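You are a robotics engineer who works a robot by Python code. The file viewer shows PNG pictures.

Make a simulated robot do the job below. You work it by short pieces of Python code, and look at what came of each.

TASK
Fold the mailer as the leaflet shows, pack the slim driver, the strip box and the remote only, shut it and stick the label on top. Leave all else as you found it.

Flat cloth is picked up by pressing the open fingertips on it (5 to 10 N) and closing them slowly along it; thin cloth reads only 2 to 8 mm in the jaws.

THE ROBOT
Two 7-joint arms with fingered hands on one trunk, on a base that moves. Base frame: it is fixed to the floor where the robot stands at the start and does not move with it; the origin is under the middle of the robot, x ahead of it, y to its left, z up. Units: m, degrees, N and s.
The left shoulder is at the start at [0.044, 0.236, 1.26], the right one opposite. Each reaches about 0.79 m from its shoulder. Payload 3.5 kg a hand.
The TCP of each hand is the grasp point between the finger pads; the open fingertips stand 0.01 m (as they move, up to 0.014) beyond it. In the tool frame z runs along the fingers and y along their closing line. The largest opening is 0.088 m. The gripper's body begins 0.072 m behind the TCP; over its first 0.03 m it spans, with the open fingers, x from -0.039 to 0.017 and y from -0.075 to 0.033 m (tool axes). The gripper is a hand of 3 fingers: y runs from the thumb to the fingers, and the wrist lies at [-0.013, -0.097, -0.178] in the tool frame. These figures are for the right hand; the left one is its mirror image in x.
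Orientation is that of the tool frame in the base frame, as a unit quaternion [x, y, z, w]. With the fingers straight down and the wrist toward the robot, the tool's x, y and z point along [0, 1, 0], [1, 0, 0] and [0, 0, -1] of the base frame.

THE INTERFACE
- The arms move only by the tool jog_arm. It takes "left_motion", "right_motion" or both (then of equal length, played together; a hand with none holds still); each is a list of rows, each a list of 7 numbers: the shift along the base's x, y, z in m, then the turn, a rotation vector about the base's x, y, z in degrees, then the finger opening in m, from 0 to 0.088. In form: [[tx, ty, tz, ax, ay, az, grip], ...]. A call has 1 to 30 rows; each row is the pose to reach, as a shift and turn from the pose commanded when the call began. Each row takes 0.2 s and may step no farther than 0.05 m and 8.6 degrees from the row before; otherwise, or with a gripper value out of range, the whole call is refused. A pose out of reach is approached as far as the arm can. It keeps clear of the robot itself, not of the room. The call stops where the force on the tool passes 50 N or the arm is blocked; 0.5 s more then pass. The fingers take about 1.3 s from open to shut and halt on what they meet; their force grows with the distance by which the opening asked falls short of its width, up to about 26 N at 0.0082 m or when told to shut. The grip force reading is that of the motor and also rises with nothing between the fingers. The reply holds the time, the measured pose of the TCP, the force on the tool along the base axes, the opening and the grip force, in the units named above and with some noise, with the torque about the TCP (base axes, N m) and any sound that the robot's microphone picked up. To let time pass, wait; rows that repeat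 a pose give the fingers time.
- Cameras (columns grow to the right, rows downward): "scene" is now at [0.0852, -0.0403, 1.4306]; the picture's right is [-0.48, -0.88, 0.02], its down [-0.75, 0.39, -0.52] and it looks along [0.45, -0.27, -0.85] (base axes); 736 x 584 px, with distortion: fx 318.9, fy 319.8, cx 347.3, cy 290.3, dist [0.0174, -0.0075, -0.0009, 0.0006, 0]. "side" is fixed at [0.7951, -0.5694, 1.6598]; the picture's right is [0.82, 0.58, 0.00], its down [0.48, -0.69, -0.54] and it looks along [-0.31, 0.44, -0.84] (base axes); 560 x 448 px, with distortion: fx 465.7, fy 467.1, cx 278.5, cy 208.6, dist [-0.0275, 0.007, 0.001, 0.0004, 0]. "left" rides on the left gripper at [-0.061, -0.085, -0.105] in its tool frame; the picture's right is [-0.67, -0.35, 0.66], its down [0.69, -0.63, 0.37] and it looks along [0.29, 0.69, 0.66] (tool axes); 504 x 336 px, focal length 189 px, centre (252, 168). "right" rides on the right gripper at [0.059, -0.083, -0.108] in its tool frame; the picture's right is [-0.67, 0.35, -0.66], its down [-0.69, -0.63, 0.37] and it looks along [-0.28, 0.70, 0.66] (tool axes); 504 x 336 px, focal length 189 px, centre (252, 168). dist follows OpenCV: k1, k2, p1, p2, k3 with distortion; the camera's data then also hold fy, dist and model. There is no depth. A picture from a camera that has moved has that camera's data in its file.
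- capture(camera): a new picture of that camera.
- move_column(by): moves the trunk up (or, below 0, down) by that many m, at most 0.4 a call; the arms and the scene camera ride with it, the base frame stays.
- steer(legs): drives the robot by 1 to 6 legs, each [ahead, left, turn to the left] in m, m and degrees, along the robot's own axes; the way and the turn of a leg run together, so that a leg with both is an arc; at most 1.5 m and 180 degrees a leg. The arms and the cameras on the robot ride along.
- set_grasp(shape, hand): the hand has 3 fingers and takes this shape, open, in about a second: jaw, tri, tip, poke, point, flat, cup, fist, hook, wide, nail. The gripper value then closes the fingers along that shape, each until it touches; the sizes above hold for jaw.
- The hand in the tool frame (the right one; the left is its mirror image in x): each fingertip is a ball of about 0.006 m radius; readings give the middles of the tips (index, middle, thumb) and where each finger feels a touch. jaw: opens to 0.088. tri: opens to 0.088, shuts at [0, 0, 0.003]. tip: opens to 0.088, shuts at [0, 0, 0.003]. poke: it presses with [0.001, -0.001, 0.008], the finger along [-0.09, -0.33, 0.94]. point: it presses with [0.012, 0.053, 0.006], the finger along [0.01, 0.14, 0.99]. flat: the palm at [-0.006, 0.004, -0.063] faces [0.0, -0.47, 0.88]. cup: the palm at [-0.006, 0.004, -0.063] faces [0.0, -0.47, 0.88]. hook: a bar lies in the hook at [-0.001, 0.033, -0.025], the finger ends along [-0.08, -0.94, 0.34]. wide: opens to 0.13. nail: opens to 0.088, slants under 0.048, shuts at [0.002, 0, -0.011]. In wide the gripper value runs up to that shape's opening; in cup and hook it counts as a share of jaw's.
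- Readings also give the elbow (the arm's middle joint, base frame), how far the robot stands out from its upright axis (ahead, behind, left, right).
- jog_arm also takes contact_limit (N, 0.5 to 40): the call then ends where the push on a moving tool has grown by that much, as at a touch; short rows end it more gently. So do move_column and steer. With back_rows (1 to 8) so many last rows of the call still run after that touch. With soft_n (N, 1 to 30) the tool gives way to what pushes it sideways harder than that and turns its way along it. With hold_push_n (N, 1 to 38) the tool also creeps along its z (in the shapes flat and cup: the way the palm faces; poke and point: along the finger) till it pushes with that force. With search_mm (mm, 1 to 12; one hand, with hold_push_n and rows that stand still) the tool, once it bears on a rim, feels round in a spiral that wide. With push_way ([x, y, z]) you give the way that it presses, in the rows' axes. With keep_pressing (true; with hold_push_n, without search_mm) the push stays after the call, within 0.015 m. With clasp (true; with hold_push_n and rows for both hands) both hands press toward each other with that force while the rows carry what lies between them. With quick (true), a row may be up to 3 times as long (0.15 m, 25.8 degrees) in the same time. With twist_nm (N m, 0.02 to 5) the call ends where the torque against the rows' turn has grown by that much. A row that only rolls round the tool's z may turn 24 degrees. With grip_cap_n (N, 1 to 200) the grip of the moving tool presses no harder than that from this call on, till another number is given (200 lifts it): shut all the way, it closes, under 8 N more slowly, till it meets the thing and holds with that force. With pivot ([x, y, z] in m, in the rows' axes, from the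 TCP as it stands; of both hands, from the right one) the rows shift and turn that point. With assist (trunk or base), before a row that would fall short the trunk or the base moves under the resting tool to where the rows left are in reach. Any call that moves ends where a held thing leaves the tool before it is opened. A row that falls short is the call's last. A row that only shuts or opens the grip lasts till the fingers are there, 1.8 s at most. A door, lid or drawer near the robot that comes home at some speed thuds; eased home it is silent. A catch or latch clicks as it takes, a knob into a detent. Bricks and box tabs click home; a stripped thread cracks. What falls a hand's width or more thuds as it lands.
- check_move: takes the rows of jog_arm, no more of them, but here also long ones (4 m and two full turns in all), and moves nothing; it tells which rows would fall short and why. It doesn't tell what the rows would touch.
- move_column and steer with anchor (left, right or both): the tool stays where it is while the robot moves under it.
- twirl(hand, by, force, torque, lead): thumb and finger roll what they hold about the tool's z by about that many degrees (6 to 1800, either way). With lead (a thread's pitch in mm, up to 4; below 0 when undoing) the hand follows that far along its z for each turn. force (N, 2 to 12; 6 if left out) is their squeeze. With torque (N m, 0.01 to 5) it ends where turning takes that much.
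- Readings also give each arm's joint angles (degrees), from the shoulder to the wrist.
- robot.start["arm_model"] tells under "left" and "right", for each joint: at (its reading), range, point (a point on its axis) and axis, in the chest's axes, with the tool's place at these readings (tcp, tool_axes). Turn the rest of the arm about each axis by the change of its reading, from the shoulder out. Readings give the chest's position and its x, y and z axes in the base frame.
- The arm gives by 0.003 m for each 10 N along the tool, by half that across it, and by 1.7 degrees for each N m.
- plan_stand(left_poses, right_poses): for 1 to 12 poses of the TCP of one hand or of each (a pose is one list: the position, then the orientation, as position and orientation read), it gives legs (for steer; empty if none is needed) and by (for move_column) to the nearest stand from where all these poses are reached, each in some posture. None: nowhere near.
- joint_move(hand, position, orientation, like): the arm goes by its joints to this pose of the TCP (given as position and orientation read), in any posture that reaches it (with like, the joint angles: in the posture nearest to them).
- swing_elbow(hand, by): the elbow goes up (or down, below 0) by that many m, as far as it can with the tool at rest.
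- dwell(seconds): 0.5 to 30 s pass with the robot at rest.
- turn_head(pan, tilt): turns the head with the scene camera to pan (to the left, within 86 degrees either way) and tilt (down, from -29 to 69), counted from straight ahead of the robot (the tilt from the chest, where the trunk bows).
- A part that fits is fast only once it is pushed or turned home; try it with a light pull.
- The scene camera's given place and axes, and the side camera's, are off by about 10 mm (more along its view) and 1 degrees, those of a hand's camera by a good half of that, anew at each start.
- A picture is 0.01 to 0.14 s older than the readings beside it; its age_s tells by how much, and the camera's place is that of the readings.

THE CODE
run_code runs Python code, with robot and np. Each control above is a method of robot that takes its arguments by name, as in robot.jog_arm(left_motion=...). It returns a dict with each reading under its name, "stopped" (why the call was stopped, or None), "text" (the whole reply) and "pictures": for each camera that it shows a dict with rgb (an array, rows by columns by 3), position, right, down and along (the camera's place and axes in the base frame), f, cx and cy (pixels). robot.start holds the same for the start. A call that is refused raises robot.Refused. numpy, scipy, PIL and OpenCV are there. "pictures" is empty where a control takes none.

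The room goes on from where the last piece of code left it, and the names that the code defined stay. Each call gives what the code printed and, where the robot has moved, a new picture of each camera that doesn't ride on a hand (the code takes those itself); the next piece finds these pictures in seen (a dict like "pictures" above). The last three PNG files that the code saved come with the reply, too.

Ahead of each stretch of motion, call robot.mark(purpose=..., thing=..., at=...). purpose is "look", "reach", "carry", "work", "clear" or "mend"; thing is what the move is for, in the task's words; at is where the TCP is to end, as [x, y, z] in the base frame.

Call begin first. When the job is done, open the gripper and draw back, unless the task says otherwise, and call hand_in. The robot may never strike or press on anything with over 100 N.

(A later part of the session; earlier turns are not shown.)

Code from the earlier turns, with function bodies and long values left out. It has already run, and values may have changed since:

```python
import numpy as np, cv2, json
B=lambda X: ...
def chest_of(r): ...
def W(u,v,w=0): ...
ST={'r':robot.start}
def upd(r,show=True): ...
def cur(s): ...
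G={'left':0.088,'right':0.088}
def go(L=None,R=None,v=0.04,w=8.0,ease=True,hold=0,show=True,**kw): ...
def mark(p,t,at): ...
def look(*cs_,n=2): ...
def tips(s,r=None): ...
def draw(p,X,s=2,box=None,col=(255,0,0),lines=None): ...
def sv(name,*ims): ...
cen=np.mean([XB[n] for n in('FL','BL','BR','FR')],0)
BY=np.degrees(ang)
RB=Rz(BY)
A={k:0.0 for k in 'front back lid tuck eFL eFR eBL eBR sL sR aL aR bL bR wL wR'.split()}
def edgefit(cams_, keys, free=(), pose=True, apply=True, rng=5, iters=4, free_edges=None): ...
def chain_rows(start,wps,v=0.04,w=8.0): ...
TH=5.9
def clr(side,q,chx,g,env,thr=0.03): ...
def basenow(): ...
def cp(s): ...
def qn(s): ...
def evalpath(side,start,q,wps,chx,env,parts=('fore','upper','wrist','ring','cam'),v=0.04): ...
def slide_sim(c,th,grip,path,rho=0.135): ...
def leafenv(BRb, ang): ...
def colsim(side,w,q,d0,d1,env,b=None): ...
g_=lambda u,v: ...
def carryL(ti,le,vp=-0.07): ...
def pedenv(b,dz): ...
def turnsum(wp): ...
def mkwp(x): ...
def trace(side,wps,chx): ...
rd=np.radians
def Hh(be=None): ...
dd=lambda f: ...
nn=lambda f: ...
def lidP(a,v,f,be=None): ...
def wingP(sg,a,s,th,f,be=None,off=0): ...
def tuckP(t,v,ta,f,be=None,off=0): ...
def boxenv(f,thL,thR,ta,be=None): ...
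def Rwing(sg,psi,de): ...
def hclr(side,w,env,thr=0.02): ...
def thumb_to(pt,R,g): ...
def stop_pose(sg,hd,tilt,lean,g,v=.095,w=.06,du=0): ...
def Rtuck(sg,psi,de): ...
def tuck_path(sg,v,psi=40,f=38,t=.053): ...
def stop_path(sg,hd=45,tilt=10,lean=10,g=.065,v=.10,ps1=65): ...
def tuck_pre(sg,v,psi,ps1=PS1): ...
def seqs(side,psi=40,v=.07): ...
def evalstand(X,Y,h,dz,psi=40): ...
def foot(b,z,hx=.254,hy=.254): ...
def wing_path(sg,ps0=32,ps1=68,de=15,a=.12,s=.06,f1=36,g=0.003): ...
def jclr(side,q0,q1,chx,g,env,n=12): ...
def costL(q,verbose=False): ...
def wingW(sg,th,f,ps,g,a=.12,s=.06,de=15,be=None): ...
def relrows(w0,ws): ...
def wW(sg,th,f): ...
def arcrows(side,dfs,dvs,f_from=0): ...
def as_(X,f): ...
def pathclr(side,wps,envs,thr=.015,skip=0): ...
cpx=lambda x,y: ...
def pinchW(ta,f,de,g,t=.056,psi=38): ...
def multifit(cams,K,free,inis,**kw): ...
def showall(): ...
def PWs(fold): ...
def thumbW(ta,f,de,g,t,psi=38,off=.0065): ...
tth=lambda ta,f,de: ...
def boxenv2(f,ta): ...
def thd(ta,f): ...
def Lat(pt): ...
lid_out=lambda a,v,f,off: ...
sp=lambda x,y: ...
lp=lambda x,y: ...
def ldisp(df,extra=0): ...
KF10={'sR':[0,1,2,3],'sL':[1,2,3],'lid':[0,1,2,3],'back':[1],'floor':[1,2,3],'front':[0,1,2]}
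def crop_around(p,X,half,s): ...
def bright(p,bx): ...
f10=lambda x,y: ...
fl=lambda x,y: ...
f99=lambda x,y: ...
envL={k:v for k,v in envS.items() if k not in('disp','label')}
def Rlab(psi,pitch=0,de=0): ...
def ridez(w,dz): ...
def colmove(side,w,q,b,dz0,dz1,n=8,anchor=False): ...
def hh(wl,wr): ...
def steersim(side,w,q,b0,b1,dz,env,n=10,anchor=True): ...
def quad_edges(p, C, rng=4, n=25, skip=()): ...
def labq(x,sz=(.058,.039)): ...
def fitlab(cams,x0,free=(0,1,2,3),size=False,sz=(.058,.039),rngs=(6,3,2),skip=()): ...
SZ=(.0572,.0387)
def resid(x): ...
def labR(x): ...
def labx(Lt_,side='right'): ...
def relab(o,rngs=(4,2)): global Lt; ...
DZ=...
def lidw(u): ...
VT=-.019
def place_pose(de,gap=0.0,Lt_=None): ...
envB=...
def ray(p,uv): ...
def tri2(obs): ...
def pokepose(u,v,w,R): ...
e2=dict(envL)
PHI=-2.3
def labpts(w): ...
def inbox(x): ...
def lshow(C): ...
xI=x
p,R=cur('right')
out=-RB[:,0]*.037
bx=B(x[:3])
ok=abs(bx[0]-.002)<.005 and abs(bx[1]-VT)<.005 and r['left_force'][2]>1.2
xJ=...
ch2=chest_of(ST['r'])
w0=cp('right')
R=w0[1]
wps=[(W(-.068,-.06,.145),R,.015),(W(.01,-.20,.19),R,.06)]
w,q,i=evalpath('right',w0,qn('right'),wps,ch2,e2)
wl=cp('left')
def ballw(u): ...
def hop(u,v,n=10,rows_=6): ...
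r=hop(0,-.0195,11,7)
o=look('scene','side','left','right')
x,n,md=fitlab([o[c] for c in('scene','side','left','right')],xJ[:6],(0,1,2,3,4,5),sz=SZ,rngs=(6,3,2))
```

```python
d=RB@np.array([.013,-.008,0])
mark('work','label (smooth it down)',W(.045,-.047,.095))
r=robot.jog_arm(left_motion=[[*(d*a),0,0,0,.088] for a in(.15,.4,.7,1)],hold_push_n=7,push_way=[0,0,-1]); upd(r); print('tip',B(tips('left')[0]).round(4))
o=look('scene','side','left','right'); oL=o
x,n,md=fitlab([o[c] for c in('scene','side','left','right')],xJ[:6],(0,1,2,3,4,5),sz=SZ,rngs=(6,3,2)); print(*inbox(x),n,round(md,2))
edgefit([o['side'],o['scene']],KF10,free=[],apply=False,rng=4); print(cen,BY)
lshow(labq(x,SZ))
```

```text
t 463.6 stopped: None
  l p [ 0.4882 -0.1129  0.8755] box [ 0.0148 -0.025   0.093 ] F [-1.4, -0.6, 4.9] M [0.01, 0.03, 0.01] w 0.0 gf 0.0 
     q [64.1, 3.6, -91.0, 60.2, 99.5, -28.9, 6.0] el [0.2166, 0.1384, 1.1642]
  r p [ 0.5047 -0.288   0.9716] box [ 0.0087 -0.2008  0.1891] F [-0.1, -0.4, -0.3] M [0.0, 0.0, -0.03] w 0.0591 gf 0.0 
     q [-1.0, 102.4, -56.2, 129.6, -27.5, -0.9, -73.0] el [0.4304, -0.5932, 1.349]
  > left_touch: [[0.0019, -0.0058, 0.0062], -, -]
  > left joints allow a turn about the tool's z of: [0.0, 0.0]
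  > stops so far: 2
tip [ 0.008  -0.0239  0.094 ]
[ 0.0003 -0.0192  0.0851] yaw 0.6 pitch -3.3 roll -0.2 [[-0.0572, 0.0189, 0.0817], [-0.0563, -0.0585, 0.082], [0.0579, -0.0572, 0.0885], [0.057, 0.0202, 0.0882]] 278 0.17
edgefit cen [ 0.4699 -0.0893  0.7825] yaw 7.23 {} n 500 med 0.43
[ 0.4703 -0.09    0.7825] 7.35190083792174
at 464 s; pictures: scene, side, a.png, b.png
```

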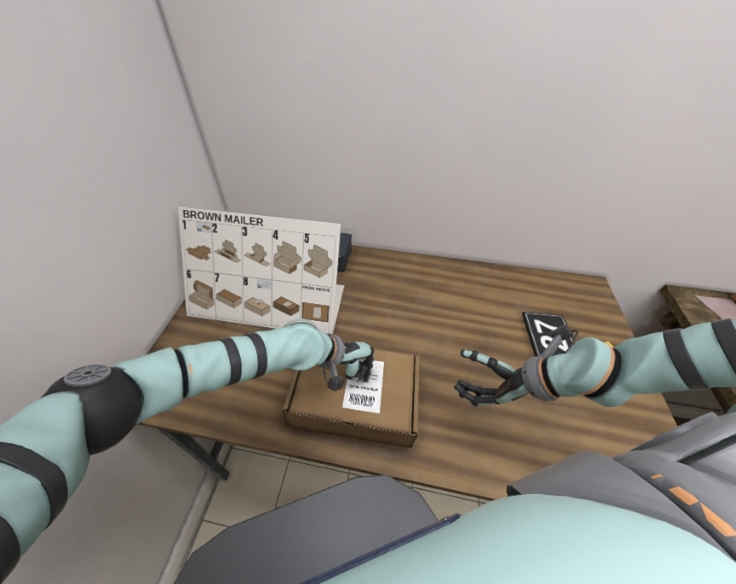

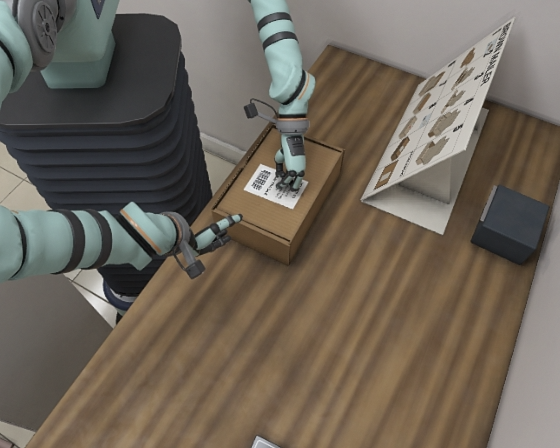

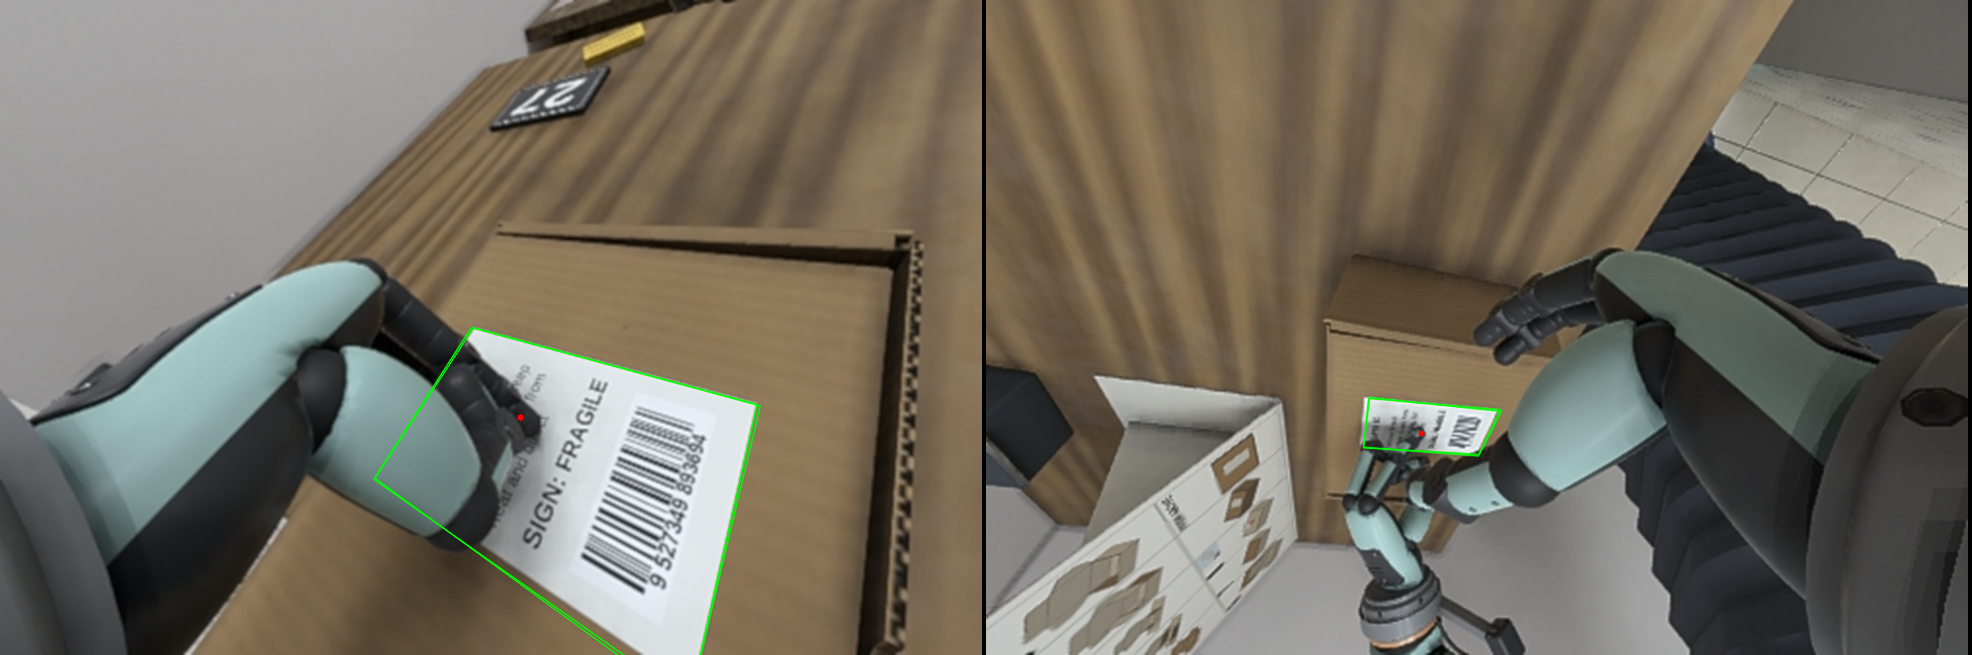

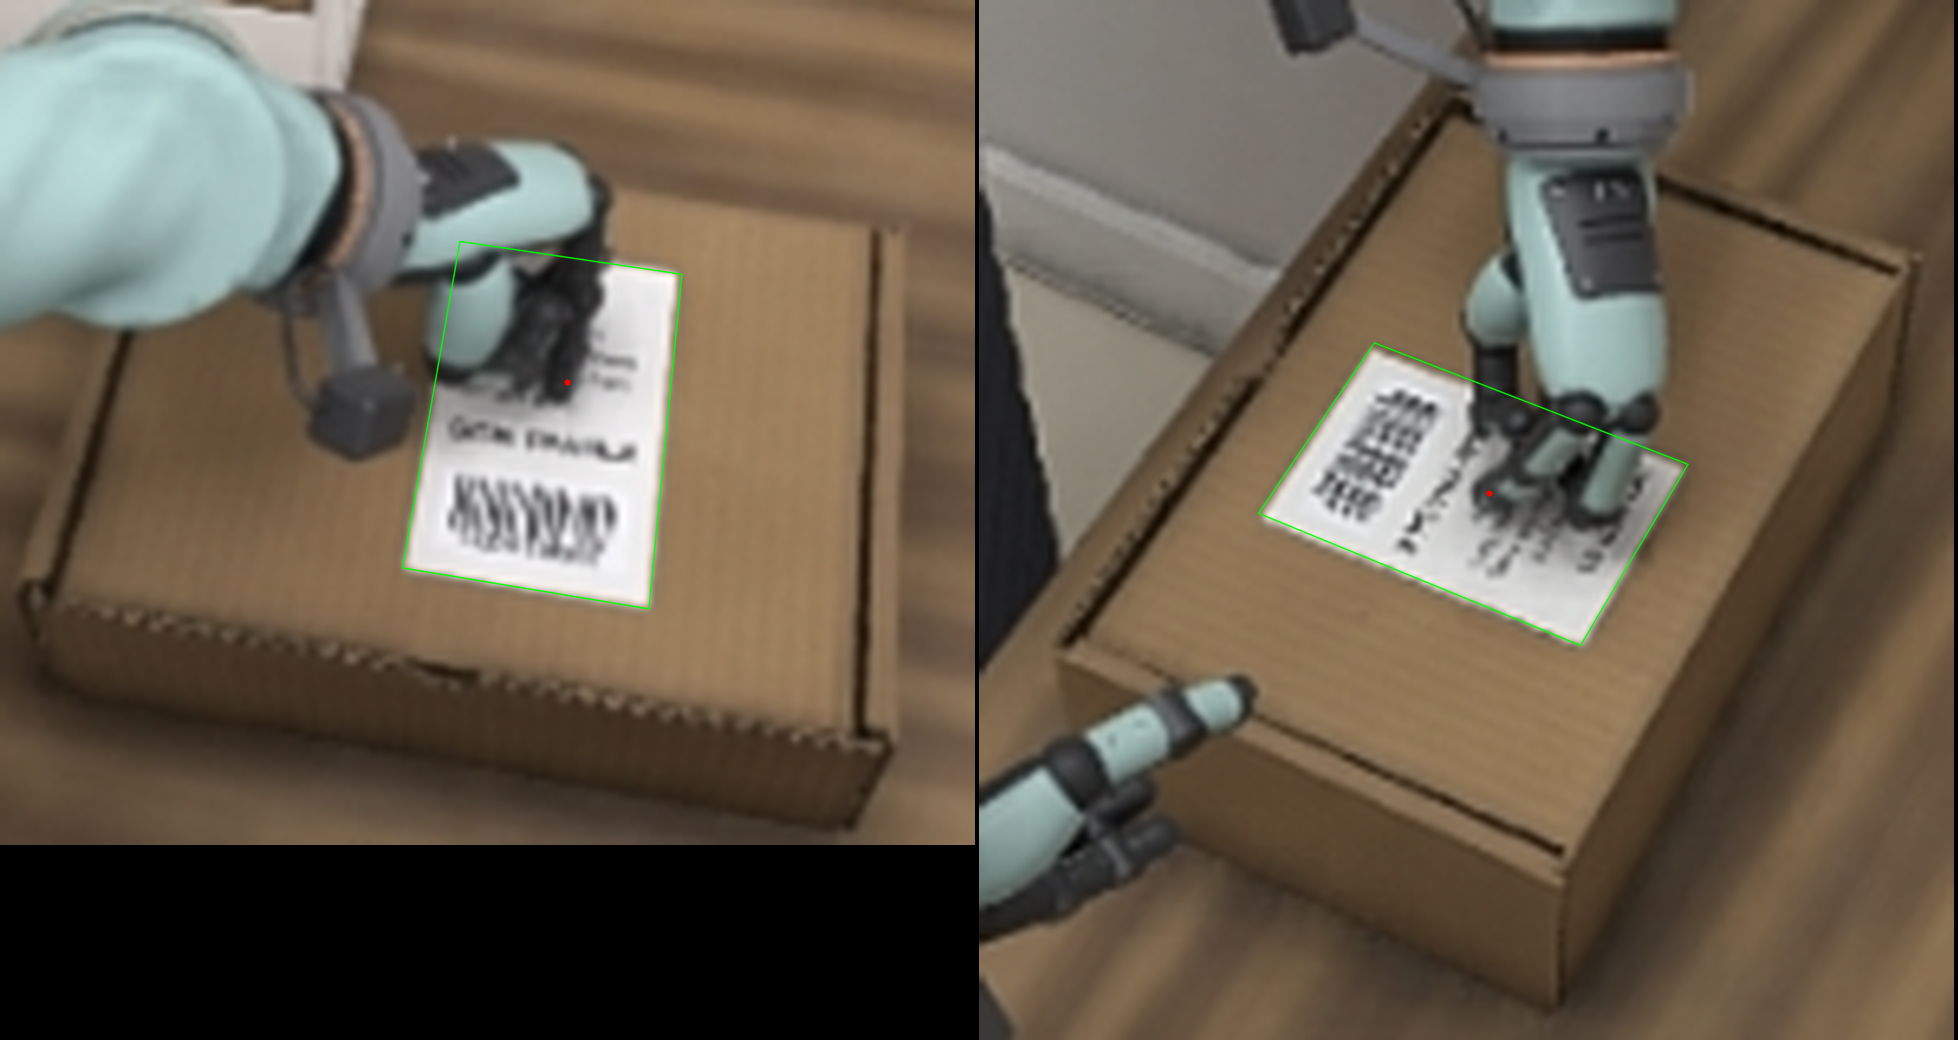

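```python
def ballw(u): return .0945-(.051-u)*np.tan(rd(2.8))
TIP=np.array([-.0025,.0004,.003])
def tipnom(): p,R=cur('left'); return B(p+R@TIP)
def hop2(u,v):
    F=max(ST['r']['left_force'][2],0); tp=tipnom(); tp[2]-=F*.0003
    d=np.array([u,v,ballw(u)+.0005])-tp; L=np.linalg.norm(d[:2]); k=max(1,int(np.ceil(L/.035))); top=ballw(.05)+.011-tp[2]
    rows=[np.array([0,0,min(top,.012)])]+[np.array([d[0]*a,d[1]*a,top]) for a in np.linspace(0,1,k+1)[1:]]+[d+[0,0,.003],d]
    r=robot.jog_arm(left_motion=[[*(RB@x),0,0,0,.088] for x in rows]); upd(r,False); print('land',r['left_force'],tipnom().round(4),r['stopped']); return r
def stroke(pts,n=8,still=3,step=.012,end=0):
    tp=tipnom(); P_=[tp[:2]]+[np.array(p,float) for p in pts]; rows=[[0,0,0,0,0,0,.088]]*still
    for a,b in zip(P_[:-1],P_[1:]):
        k=max(1,int(np.ceil(np.linalg.norm(b-a)/step)))
        for t in np.linspace(0,1,k+1)[1:]:
            x=a+(b-a)*t-tp[:2]; rows.append([*(RB@np.array([x[0],x[1],x[0]*np.tan(rd(2.8))])),0,0,0,.088])
    rows+=[rows[-1]]*end
    r=robot.jog_arm(left_motion=rows,hold_push_n=n,push_way=[0,0,-1]); upd(r,False)
    print('stroke',len(rows),r['left_force'],'tip',B(tips('left')[0]).round(4),r['left_touch'],r['stopped'],[l for l in r['text'].split('\n') if any(k in l for k in('heard','leant','reach'))]); return r
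def labchk():
    global o,x
    o=look('scene','side','left','right'); x,n,md=fitlab([o[c] for c in('scene','side','right')],xJ[:6],(0,1,3),sz=SZ,rngs=(6,3,2)); print(*inbox(x)[:2],n,round(md,2)); return np.linalg.norm((x[:3]-xJ[:3])[:2])
tp=tipnom()
print(robot.check_move(left_motion=[[*(RB@(np.array([u,v,ballw(u)])-tp)),0,0,0,.088] for u,v in((.045,-.047),(-.047,-.047),(-.047,.009))])['text'][:600])
mark('work','label (smooth it down)',W(-.047,.009,.093))
r=hop2(.045,-.047)
r=stroke([(.012,-.047)],still=4); mv=labchk(); print('moved',mv)
lshow(labq(x,SZ))
```

```text
every row is in reach
left fingertips at the last pose, as now bent (base frame): [[0.417, -0.083, 0.872], [0.43, -0.063, 0.906], [0.423, -0.075, 0.906]]
land [0.6, 0.6, 0.5] [ 0.0452 -0.0478  0.0938] None
stroke 7 [2.0, 0.4, 7.1] tip [ 0.0144 -0.0468  0.0922] [[0.0029, 0.0018, 0.0086], None, None] None []
[ 0.0006 -0.0186  0.0847] yaw 0.5 pitch -2.7 roll 0.1 206 0.23
moved 0.001136003436804871
at 467 s; pictures: scene, side, a.png, b.png
```

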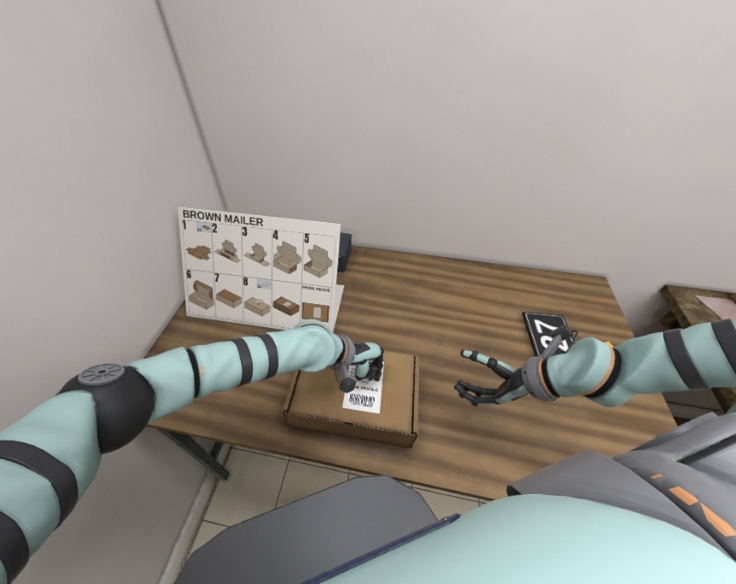

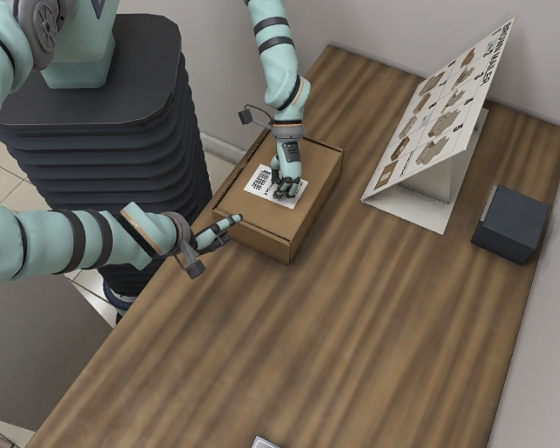

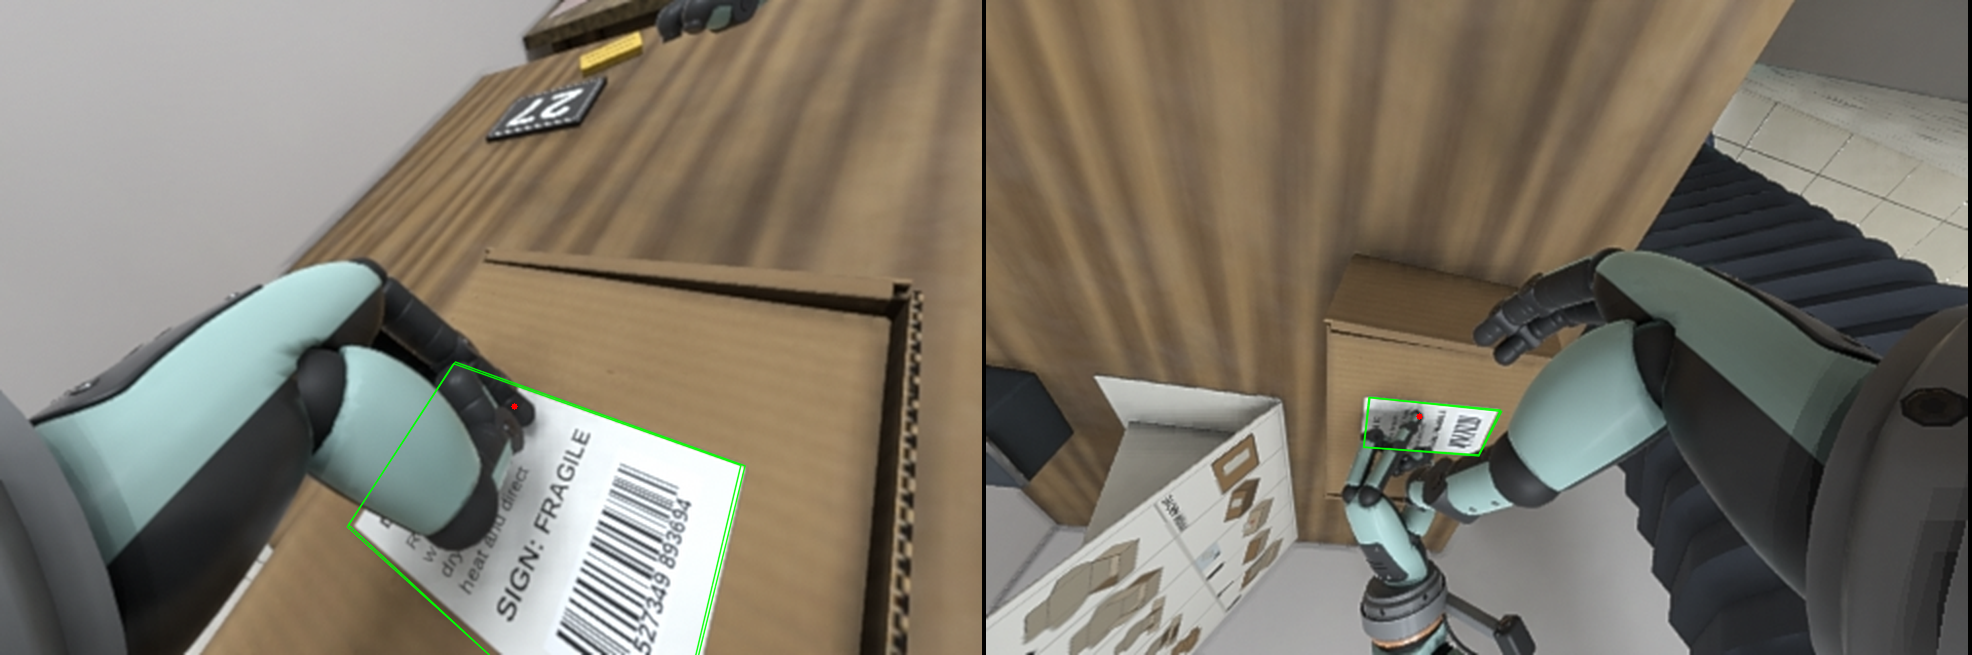

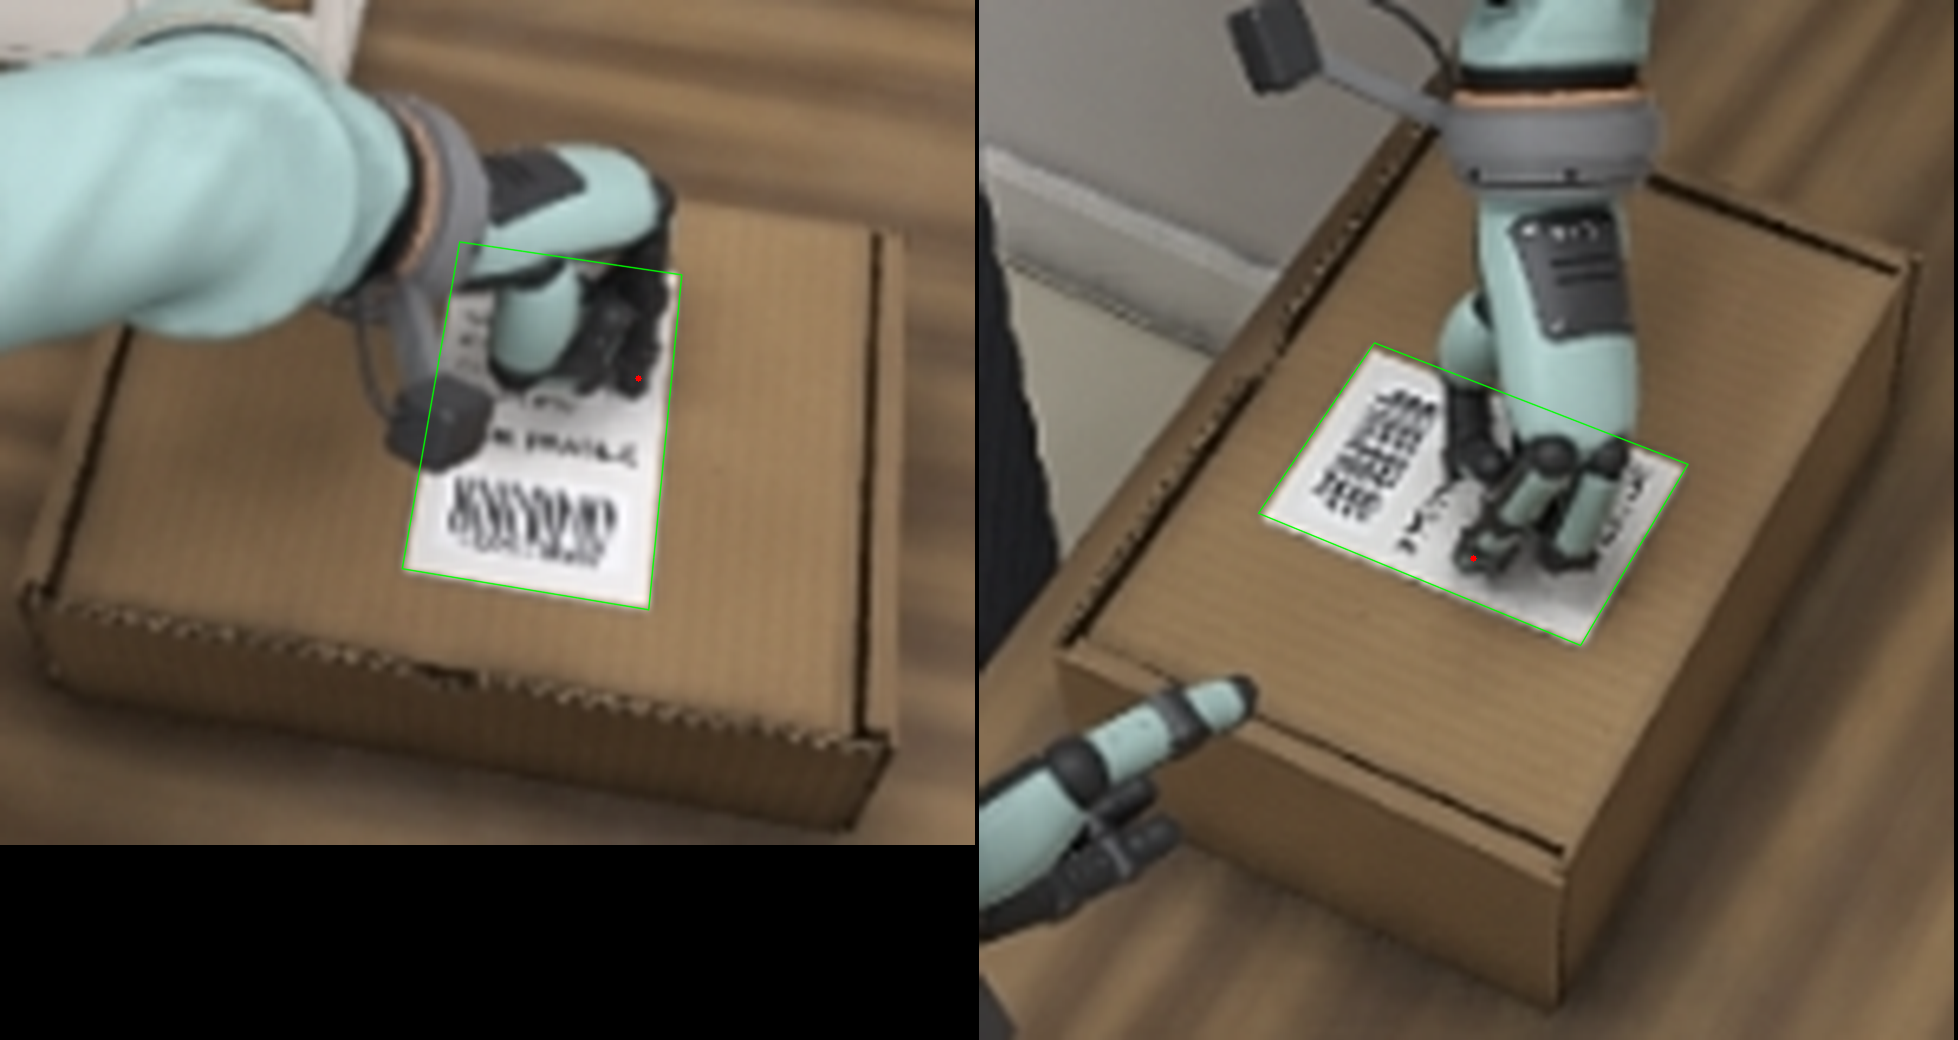

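```python
mark('work','label (smooth it down)',W(-.047,.009,.093))
r=stroke([(-.048,-.047),(-.048,.010)],still=0,end=1); mv=labchk(); print('moved',mv)
if mv<.004 and not r['stopped']:
    mark('work','label (smooth it down)',W(-.035,.008,.093))
    r=hop2(.046,.008)
    r=stroke([(-.038,.008)],still=4); mv=labchk(); print('moved',mv)
lshow(labq(x,SZ))
```

```text
stroke 12 [0.2, -2.4, 7.6] tip [-0.0583  0.0156  0.0899] [[0.0015, -0.0093, 0.004], None, None] None []
[ 0.0005 -0.0184  0.0847] yaw 0.6 pitch -2.7 roll 0.1 257 0.28
moved 0.0014114154241565676
land [-1.0, 0.3, 2.4] [0.0466 0.0093 0.0936] None
stroke 12 [0.3, 1.0, 1.7] tip [-0.0381  0.0093  0.0911] [[0.0024, -0.0009, 0.0068], None, None] None []
[ 0.0007 -0.0189  0.0847] yaw 0.6 pitch -2.7 roll 0.1 271 0.24
moved 0.0010140464237055184
at 475 s; pictures: scene, side, a.png, b.png
```

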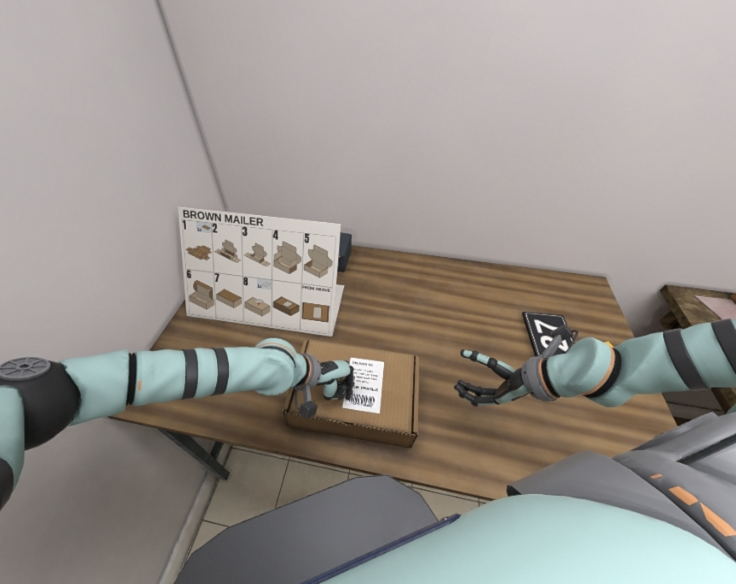

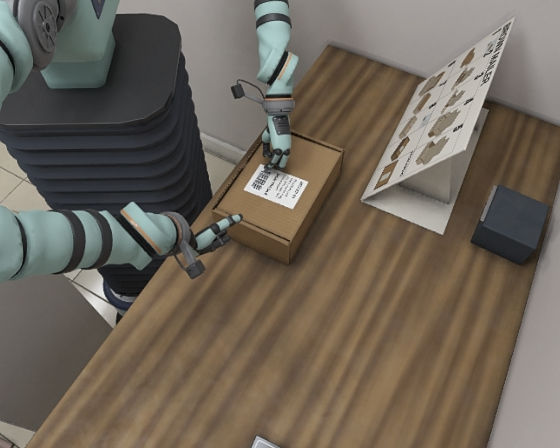

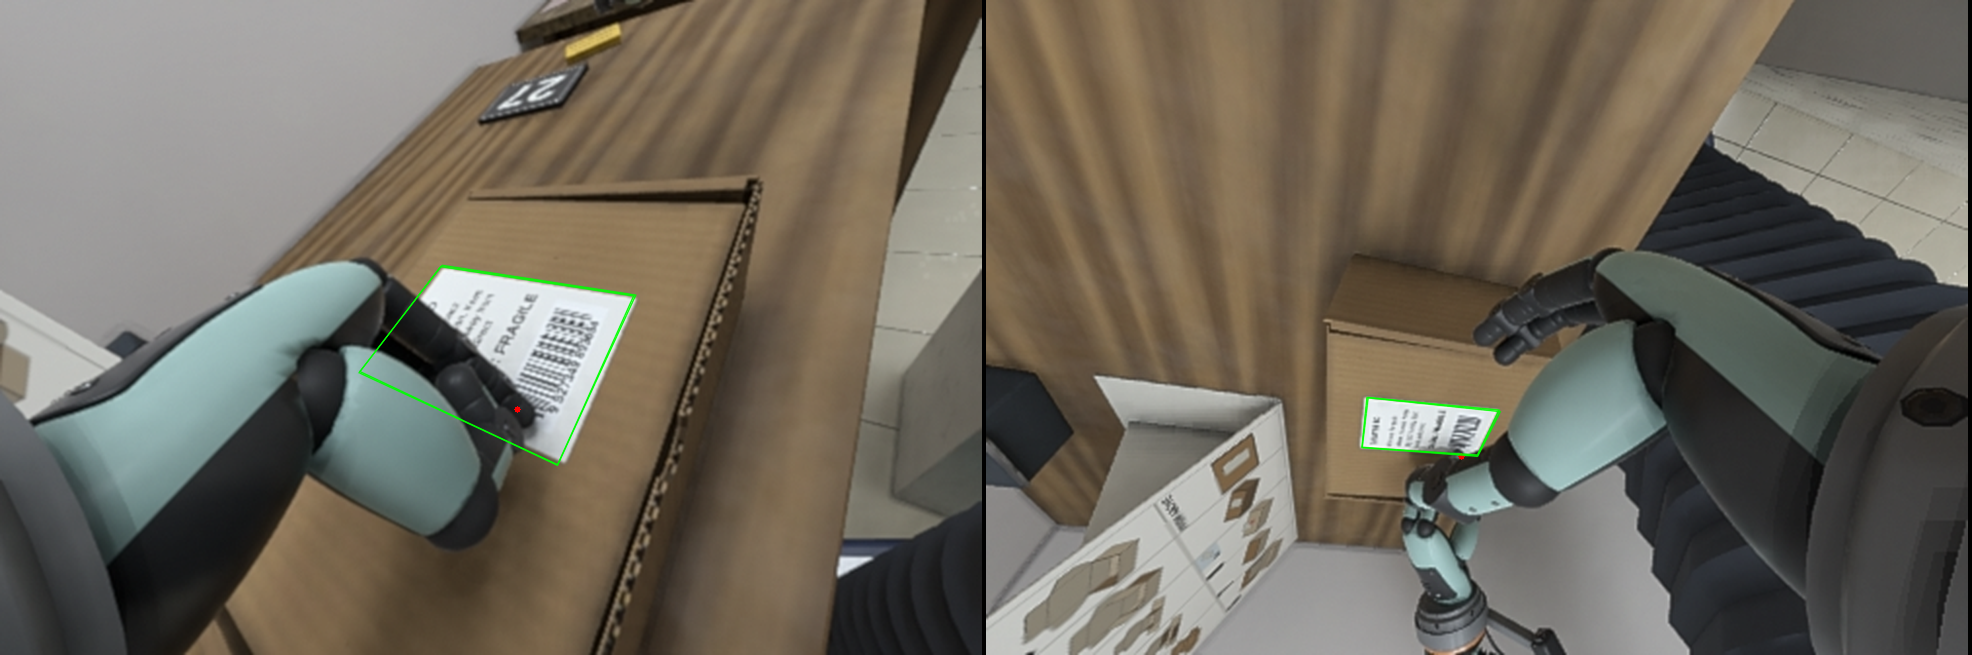

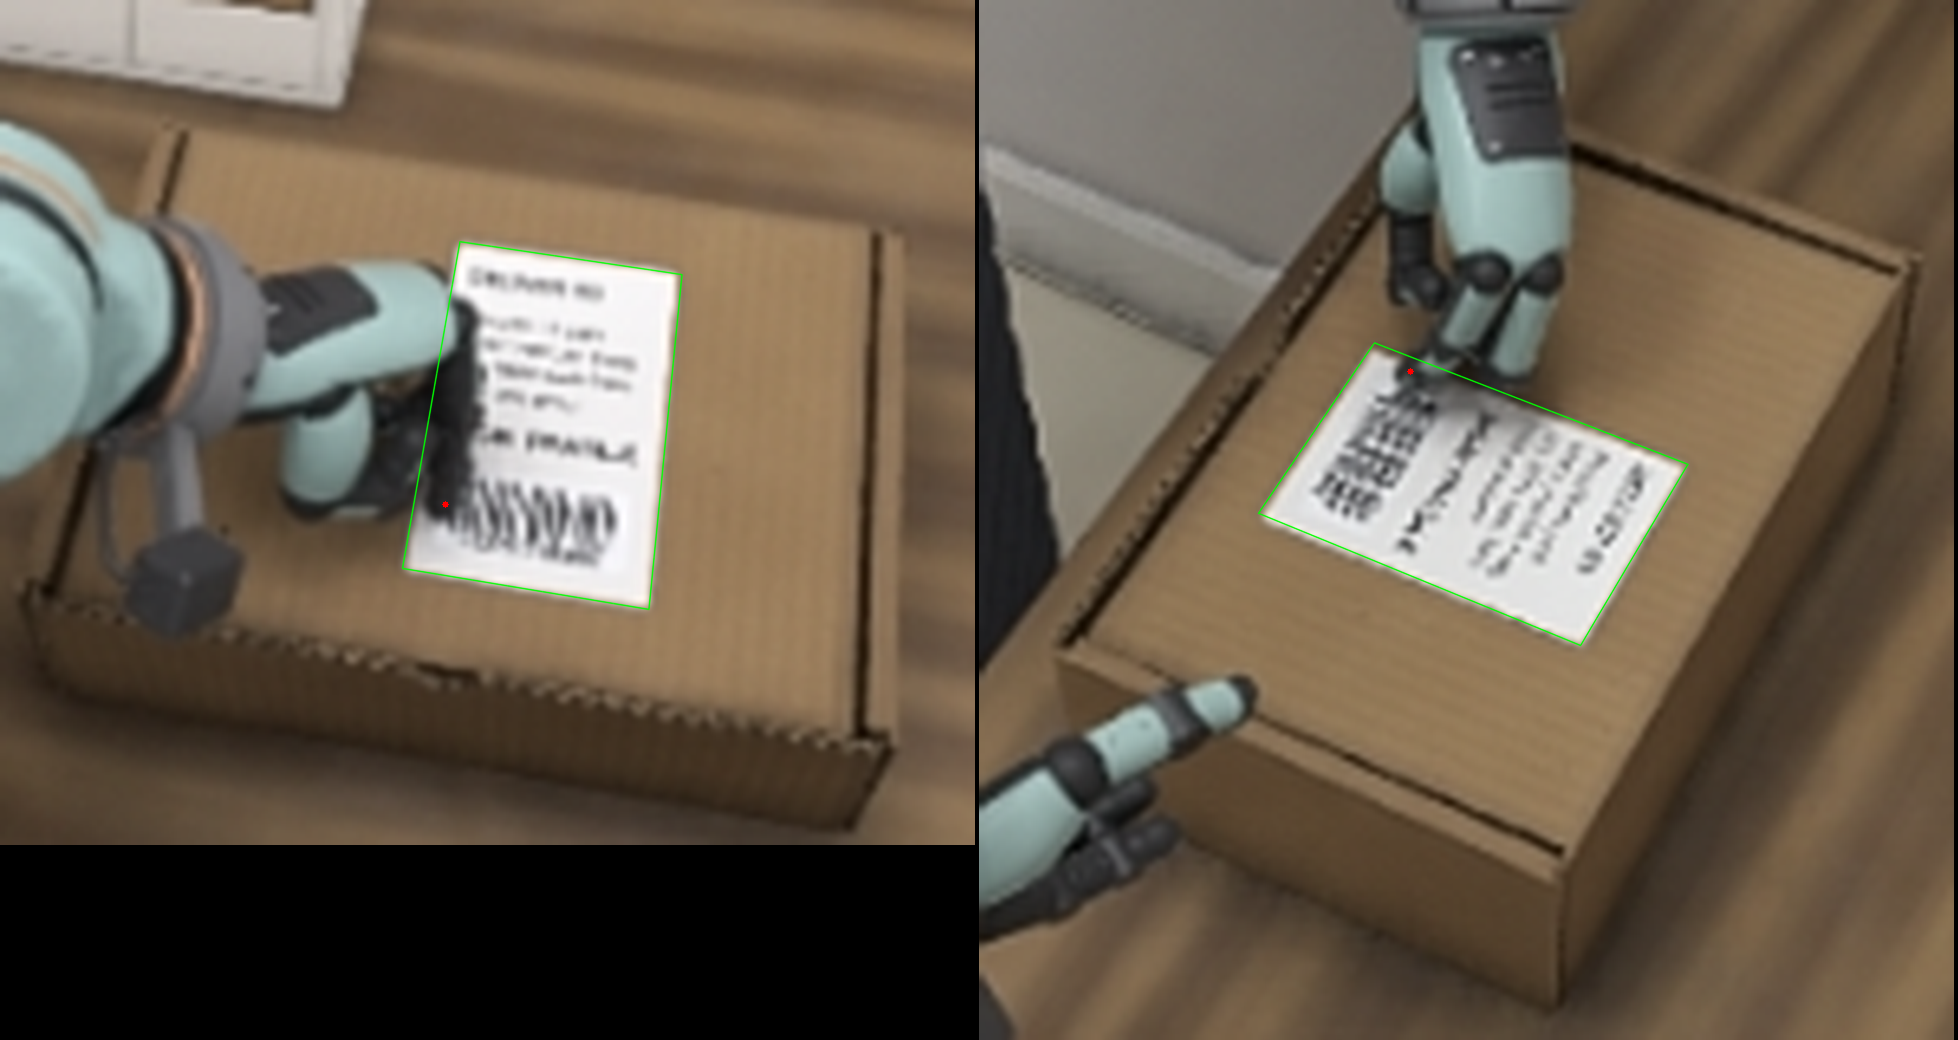

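```python
mark('work','label (press it on)',cur('left')[0])
r=robot.jog_arm(left_motion=[[0,0,0,0,0,0,.088]]*5,hold_push_n=9,push_way=[0,0,-1]); upd(r,False); print(r['left_force'],r['left_mean force'])
ch2=chest_of(ST['r']); e2=dict(envL); e2.update(pedenv(basenow(),DZ))
wl=cp('left'); wr=cp('right'); Lw=[(wl[0]+[0,0,.04],wl[1],.088),(W(.0,.07,.27),wl[1],.088)]; Rw=[(W(.06,-.27,.22),wr[1],.088)]
_,q,il=evalpath('left',(wl[0],wl[1],0),qn('left'),[(a,b,0.0) for a,b,_ in Lw],ch2,e2); print(np.round(q),il,clr('left',q,ch2,.088,e2,.12)[0])
_,q,ir=evalpath('right',wr,qn('right'),Rw,ch2,e2); print(np.round(q),ir)
okL=il['jm']>5 and il['clr'][0]>22 and clr('left',evalpath('left',(wl[0],wl[1],0),qn('left'),Lw,ch2,e2)[1],ch2,.088,{'w':envL['wallL']},.07)[0]=={}
print(okL)
if okL and ir['jm']>3:
    mark('clear','mailer',Lw[-1][0])
    r=go(L=Lw,R=Rw,v=.035)
    r=robot.set_grasp(shape='jaw',hand='left'); upd(r)
```

```text
[0.5, -1.0, 6.7] [1.24, -0.86, 5.23]
[ 83.  32. -89.  93. 109. -36.  20.] {'jm': 40, 'miss': 0.0, 'clr': (68, 'ped1:cam'), 'dq': 7, 'ez': (1.2, 1.3)} {'wallL:upper': 115}
[-62. 105.   9. 114. -14.  23. -96.] {'jm': 4, 'miss': 0.0, 'clr': (223, 'ped2:upper'), 'dq': 27, 'ez': (1.36, 1.38)}
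True
t 477.9 stopped: None
  l p [ 0.4599 -0.0208  1.0514] box [-0.0015  0.0699  0.2689] F [0.8, 0.9, 0.1] M [-0.01, 0.01, -0.03] w 0.0 gf 0.0 
     q [82.7, 32.2, -88.0, 94.3, 107.5, -36.5, 21.2] el [0.1829, 0.2581, 1.2968]
  r p [ 0.5672 -0.349   1.0035] box [ 0.0629 -0.2693  0.221 ] F [0.2, 0.8, 0.8] M [-0.04, 0.0, 0.01] w 0.081 gf 0.1 
     q [-63.0, 102.0, 12.8, 114.2, -24.8, 23.8, -86.2] el [0.395, -0.6089, 1.372]
  > left joints allow a turn about the tool's z of: [90.0, -10.0]
  > right joints allow a turn about the tool's z of: [320.0, -20.0]
  > stops so far: 2
t 478.9 stopped: None
  l p [ 0.4607 -0.0207  1.0511] box [-0.0007  0.0699  0.2686] F [-0.2, -0.5, -1.2] M [0.0, 0.01, -0.03] w 0.081 gf 0.0 
     q [82.7, 32.1, -88.0, 94.1, 107.5, -36.5, 21.2] el [0.1825, 0.2596, 1.2929]
  r p [ 0.5672 -0.3491  1.0035] box [ 0.0629 -0.2694  0.221 ] F [-0.2, 1.1, -0.5] M [0.0, -0.02, 0.03] w 0.081 gf 0.1 
     q [-63.1, 101.9, 12.9, 114.2, -24.8, 23.7, -86.2] el [0.395, -0.6089, 1.372]
  > stops so far: 2
at 479 s; pictures: scene, side
```

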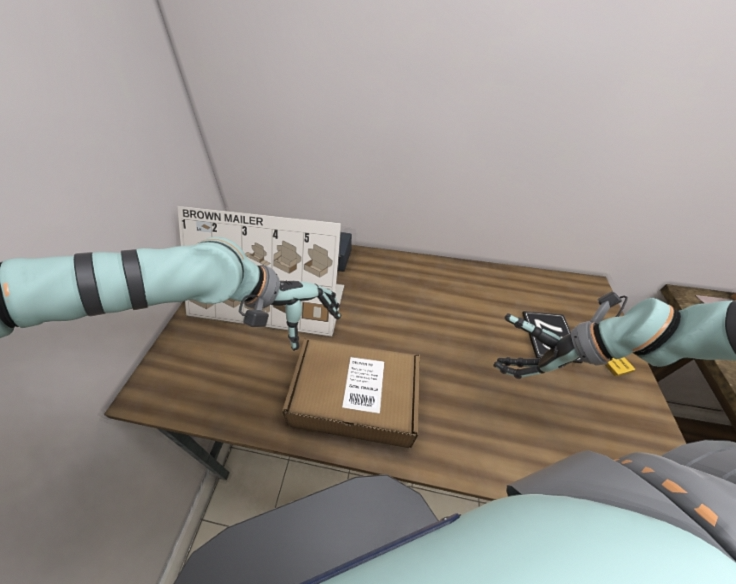

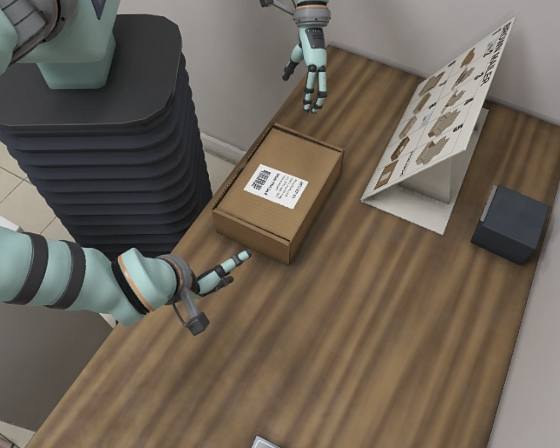

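```python
r=robot.dwell(seconds=3); upd(r,False)
o=look('scene','side','left','right')
x,n,md=fitlab([o[c] for c in('scene','side','left')],xJ[:6],(0,1,2,3,4,5),sz=SZ,rngs=(6,3,2)); print('label',*inbox(x),n,round(md,2))
a_,ps_=edgefit([o['scene'],o['side'],o['left']],KF10,free=['lid'],apply=False,rng=3); print('lid angle',180-A['back']-a_['lid'])
s0=robot.start['pictures']['side']
sv('a.png',draw(s0,None,1.75),draw(o['side'],None,1.75))
sv('b.png',draw(o['scene'],None,6.5,(280,320,430,450)),draw(o['side'],None,6.5,(200,110,350,270)))
sv('c.png',draw(o['left'],None,1.95),draw(o['right'],None,1.95))
```

```text
label [ 0.0007 -0.0199  0.085 ] yaw 0.6 pitch -3.2 roll -0.4 [[-0.0568, 0.0182, 0.0815], [-0.0559, -0.0592, 0.0821], [0.0583, -0.0579, 0.0884], [0.0574, 0.0195, 0.0879]] 293 0.27
edgefit cen [ 0.4702 -0.0903  0.7825] yaw 7.52 {'lid': 92.0} n 701 med 0.29
lid angle -2.141686995529355
at 486 s; pictures: scene, side, a.png, b.png, c.png
```

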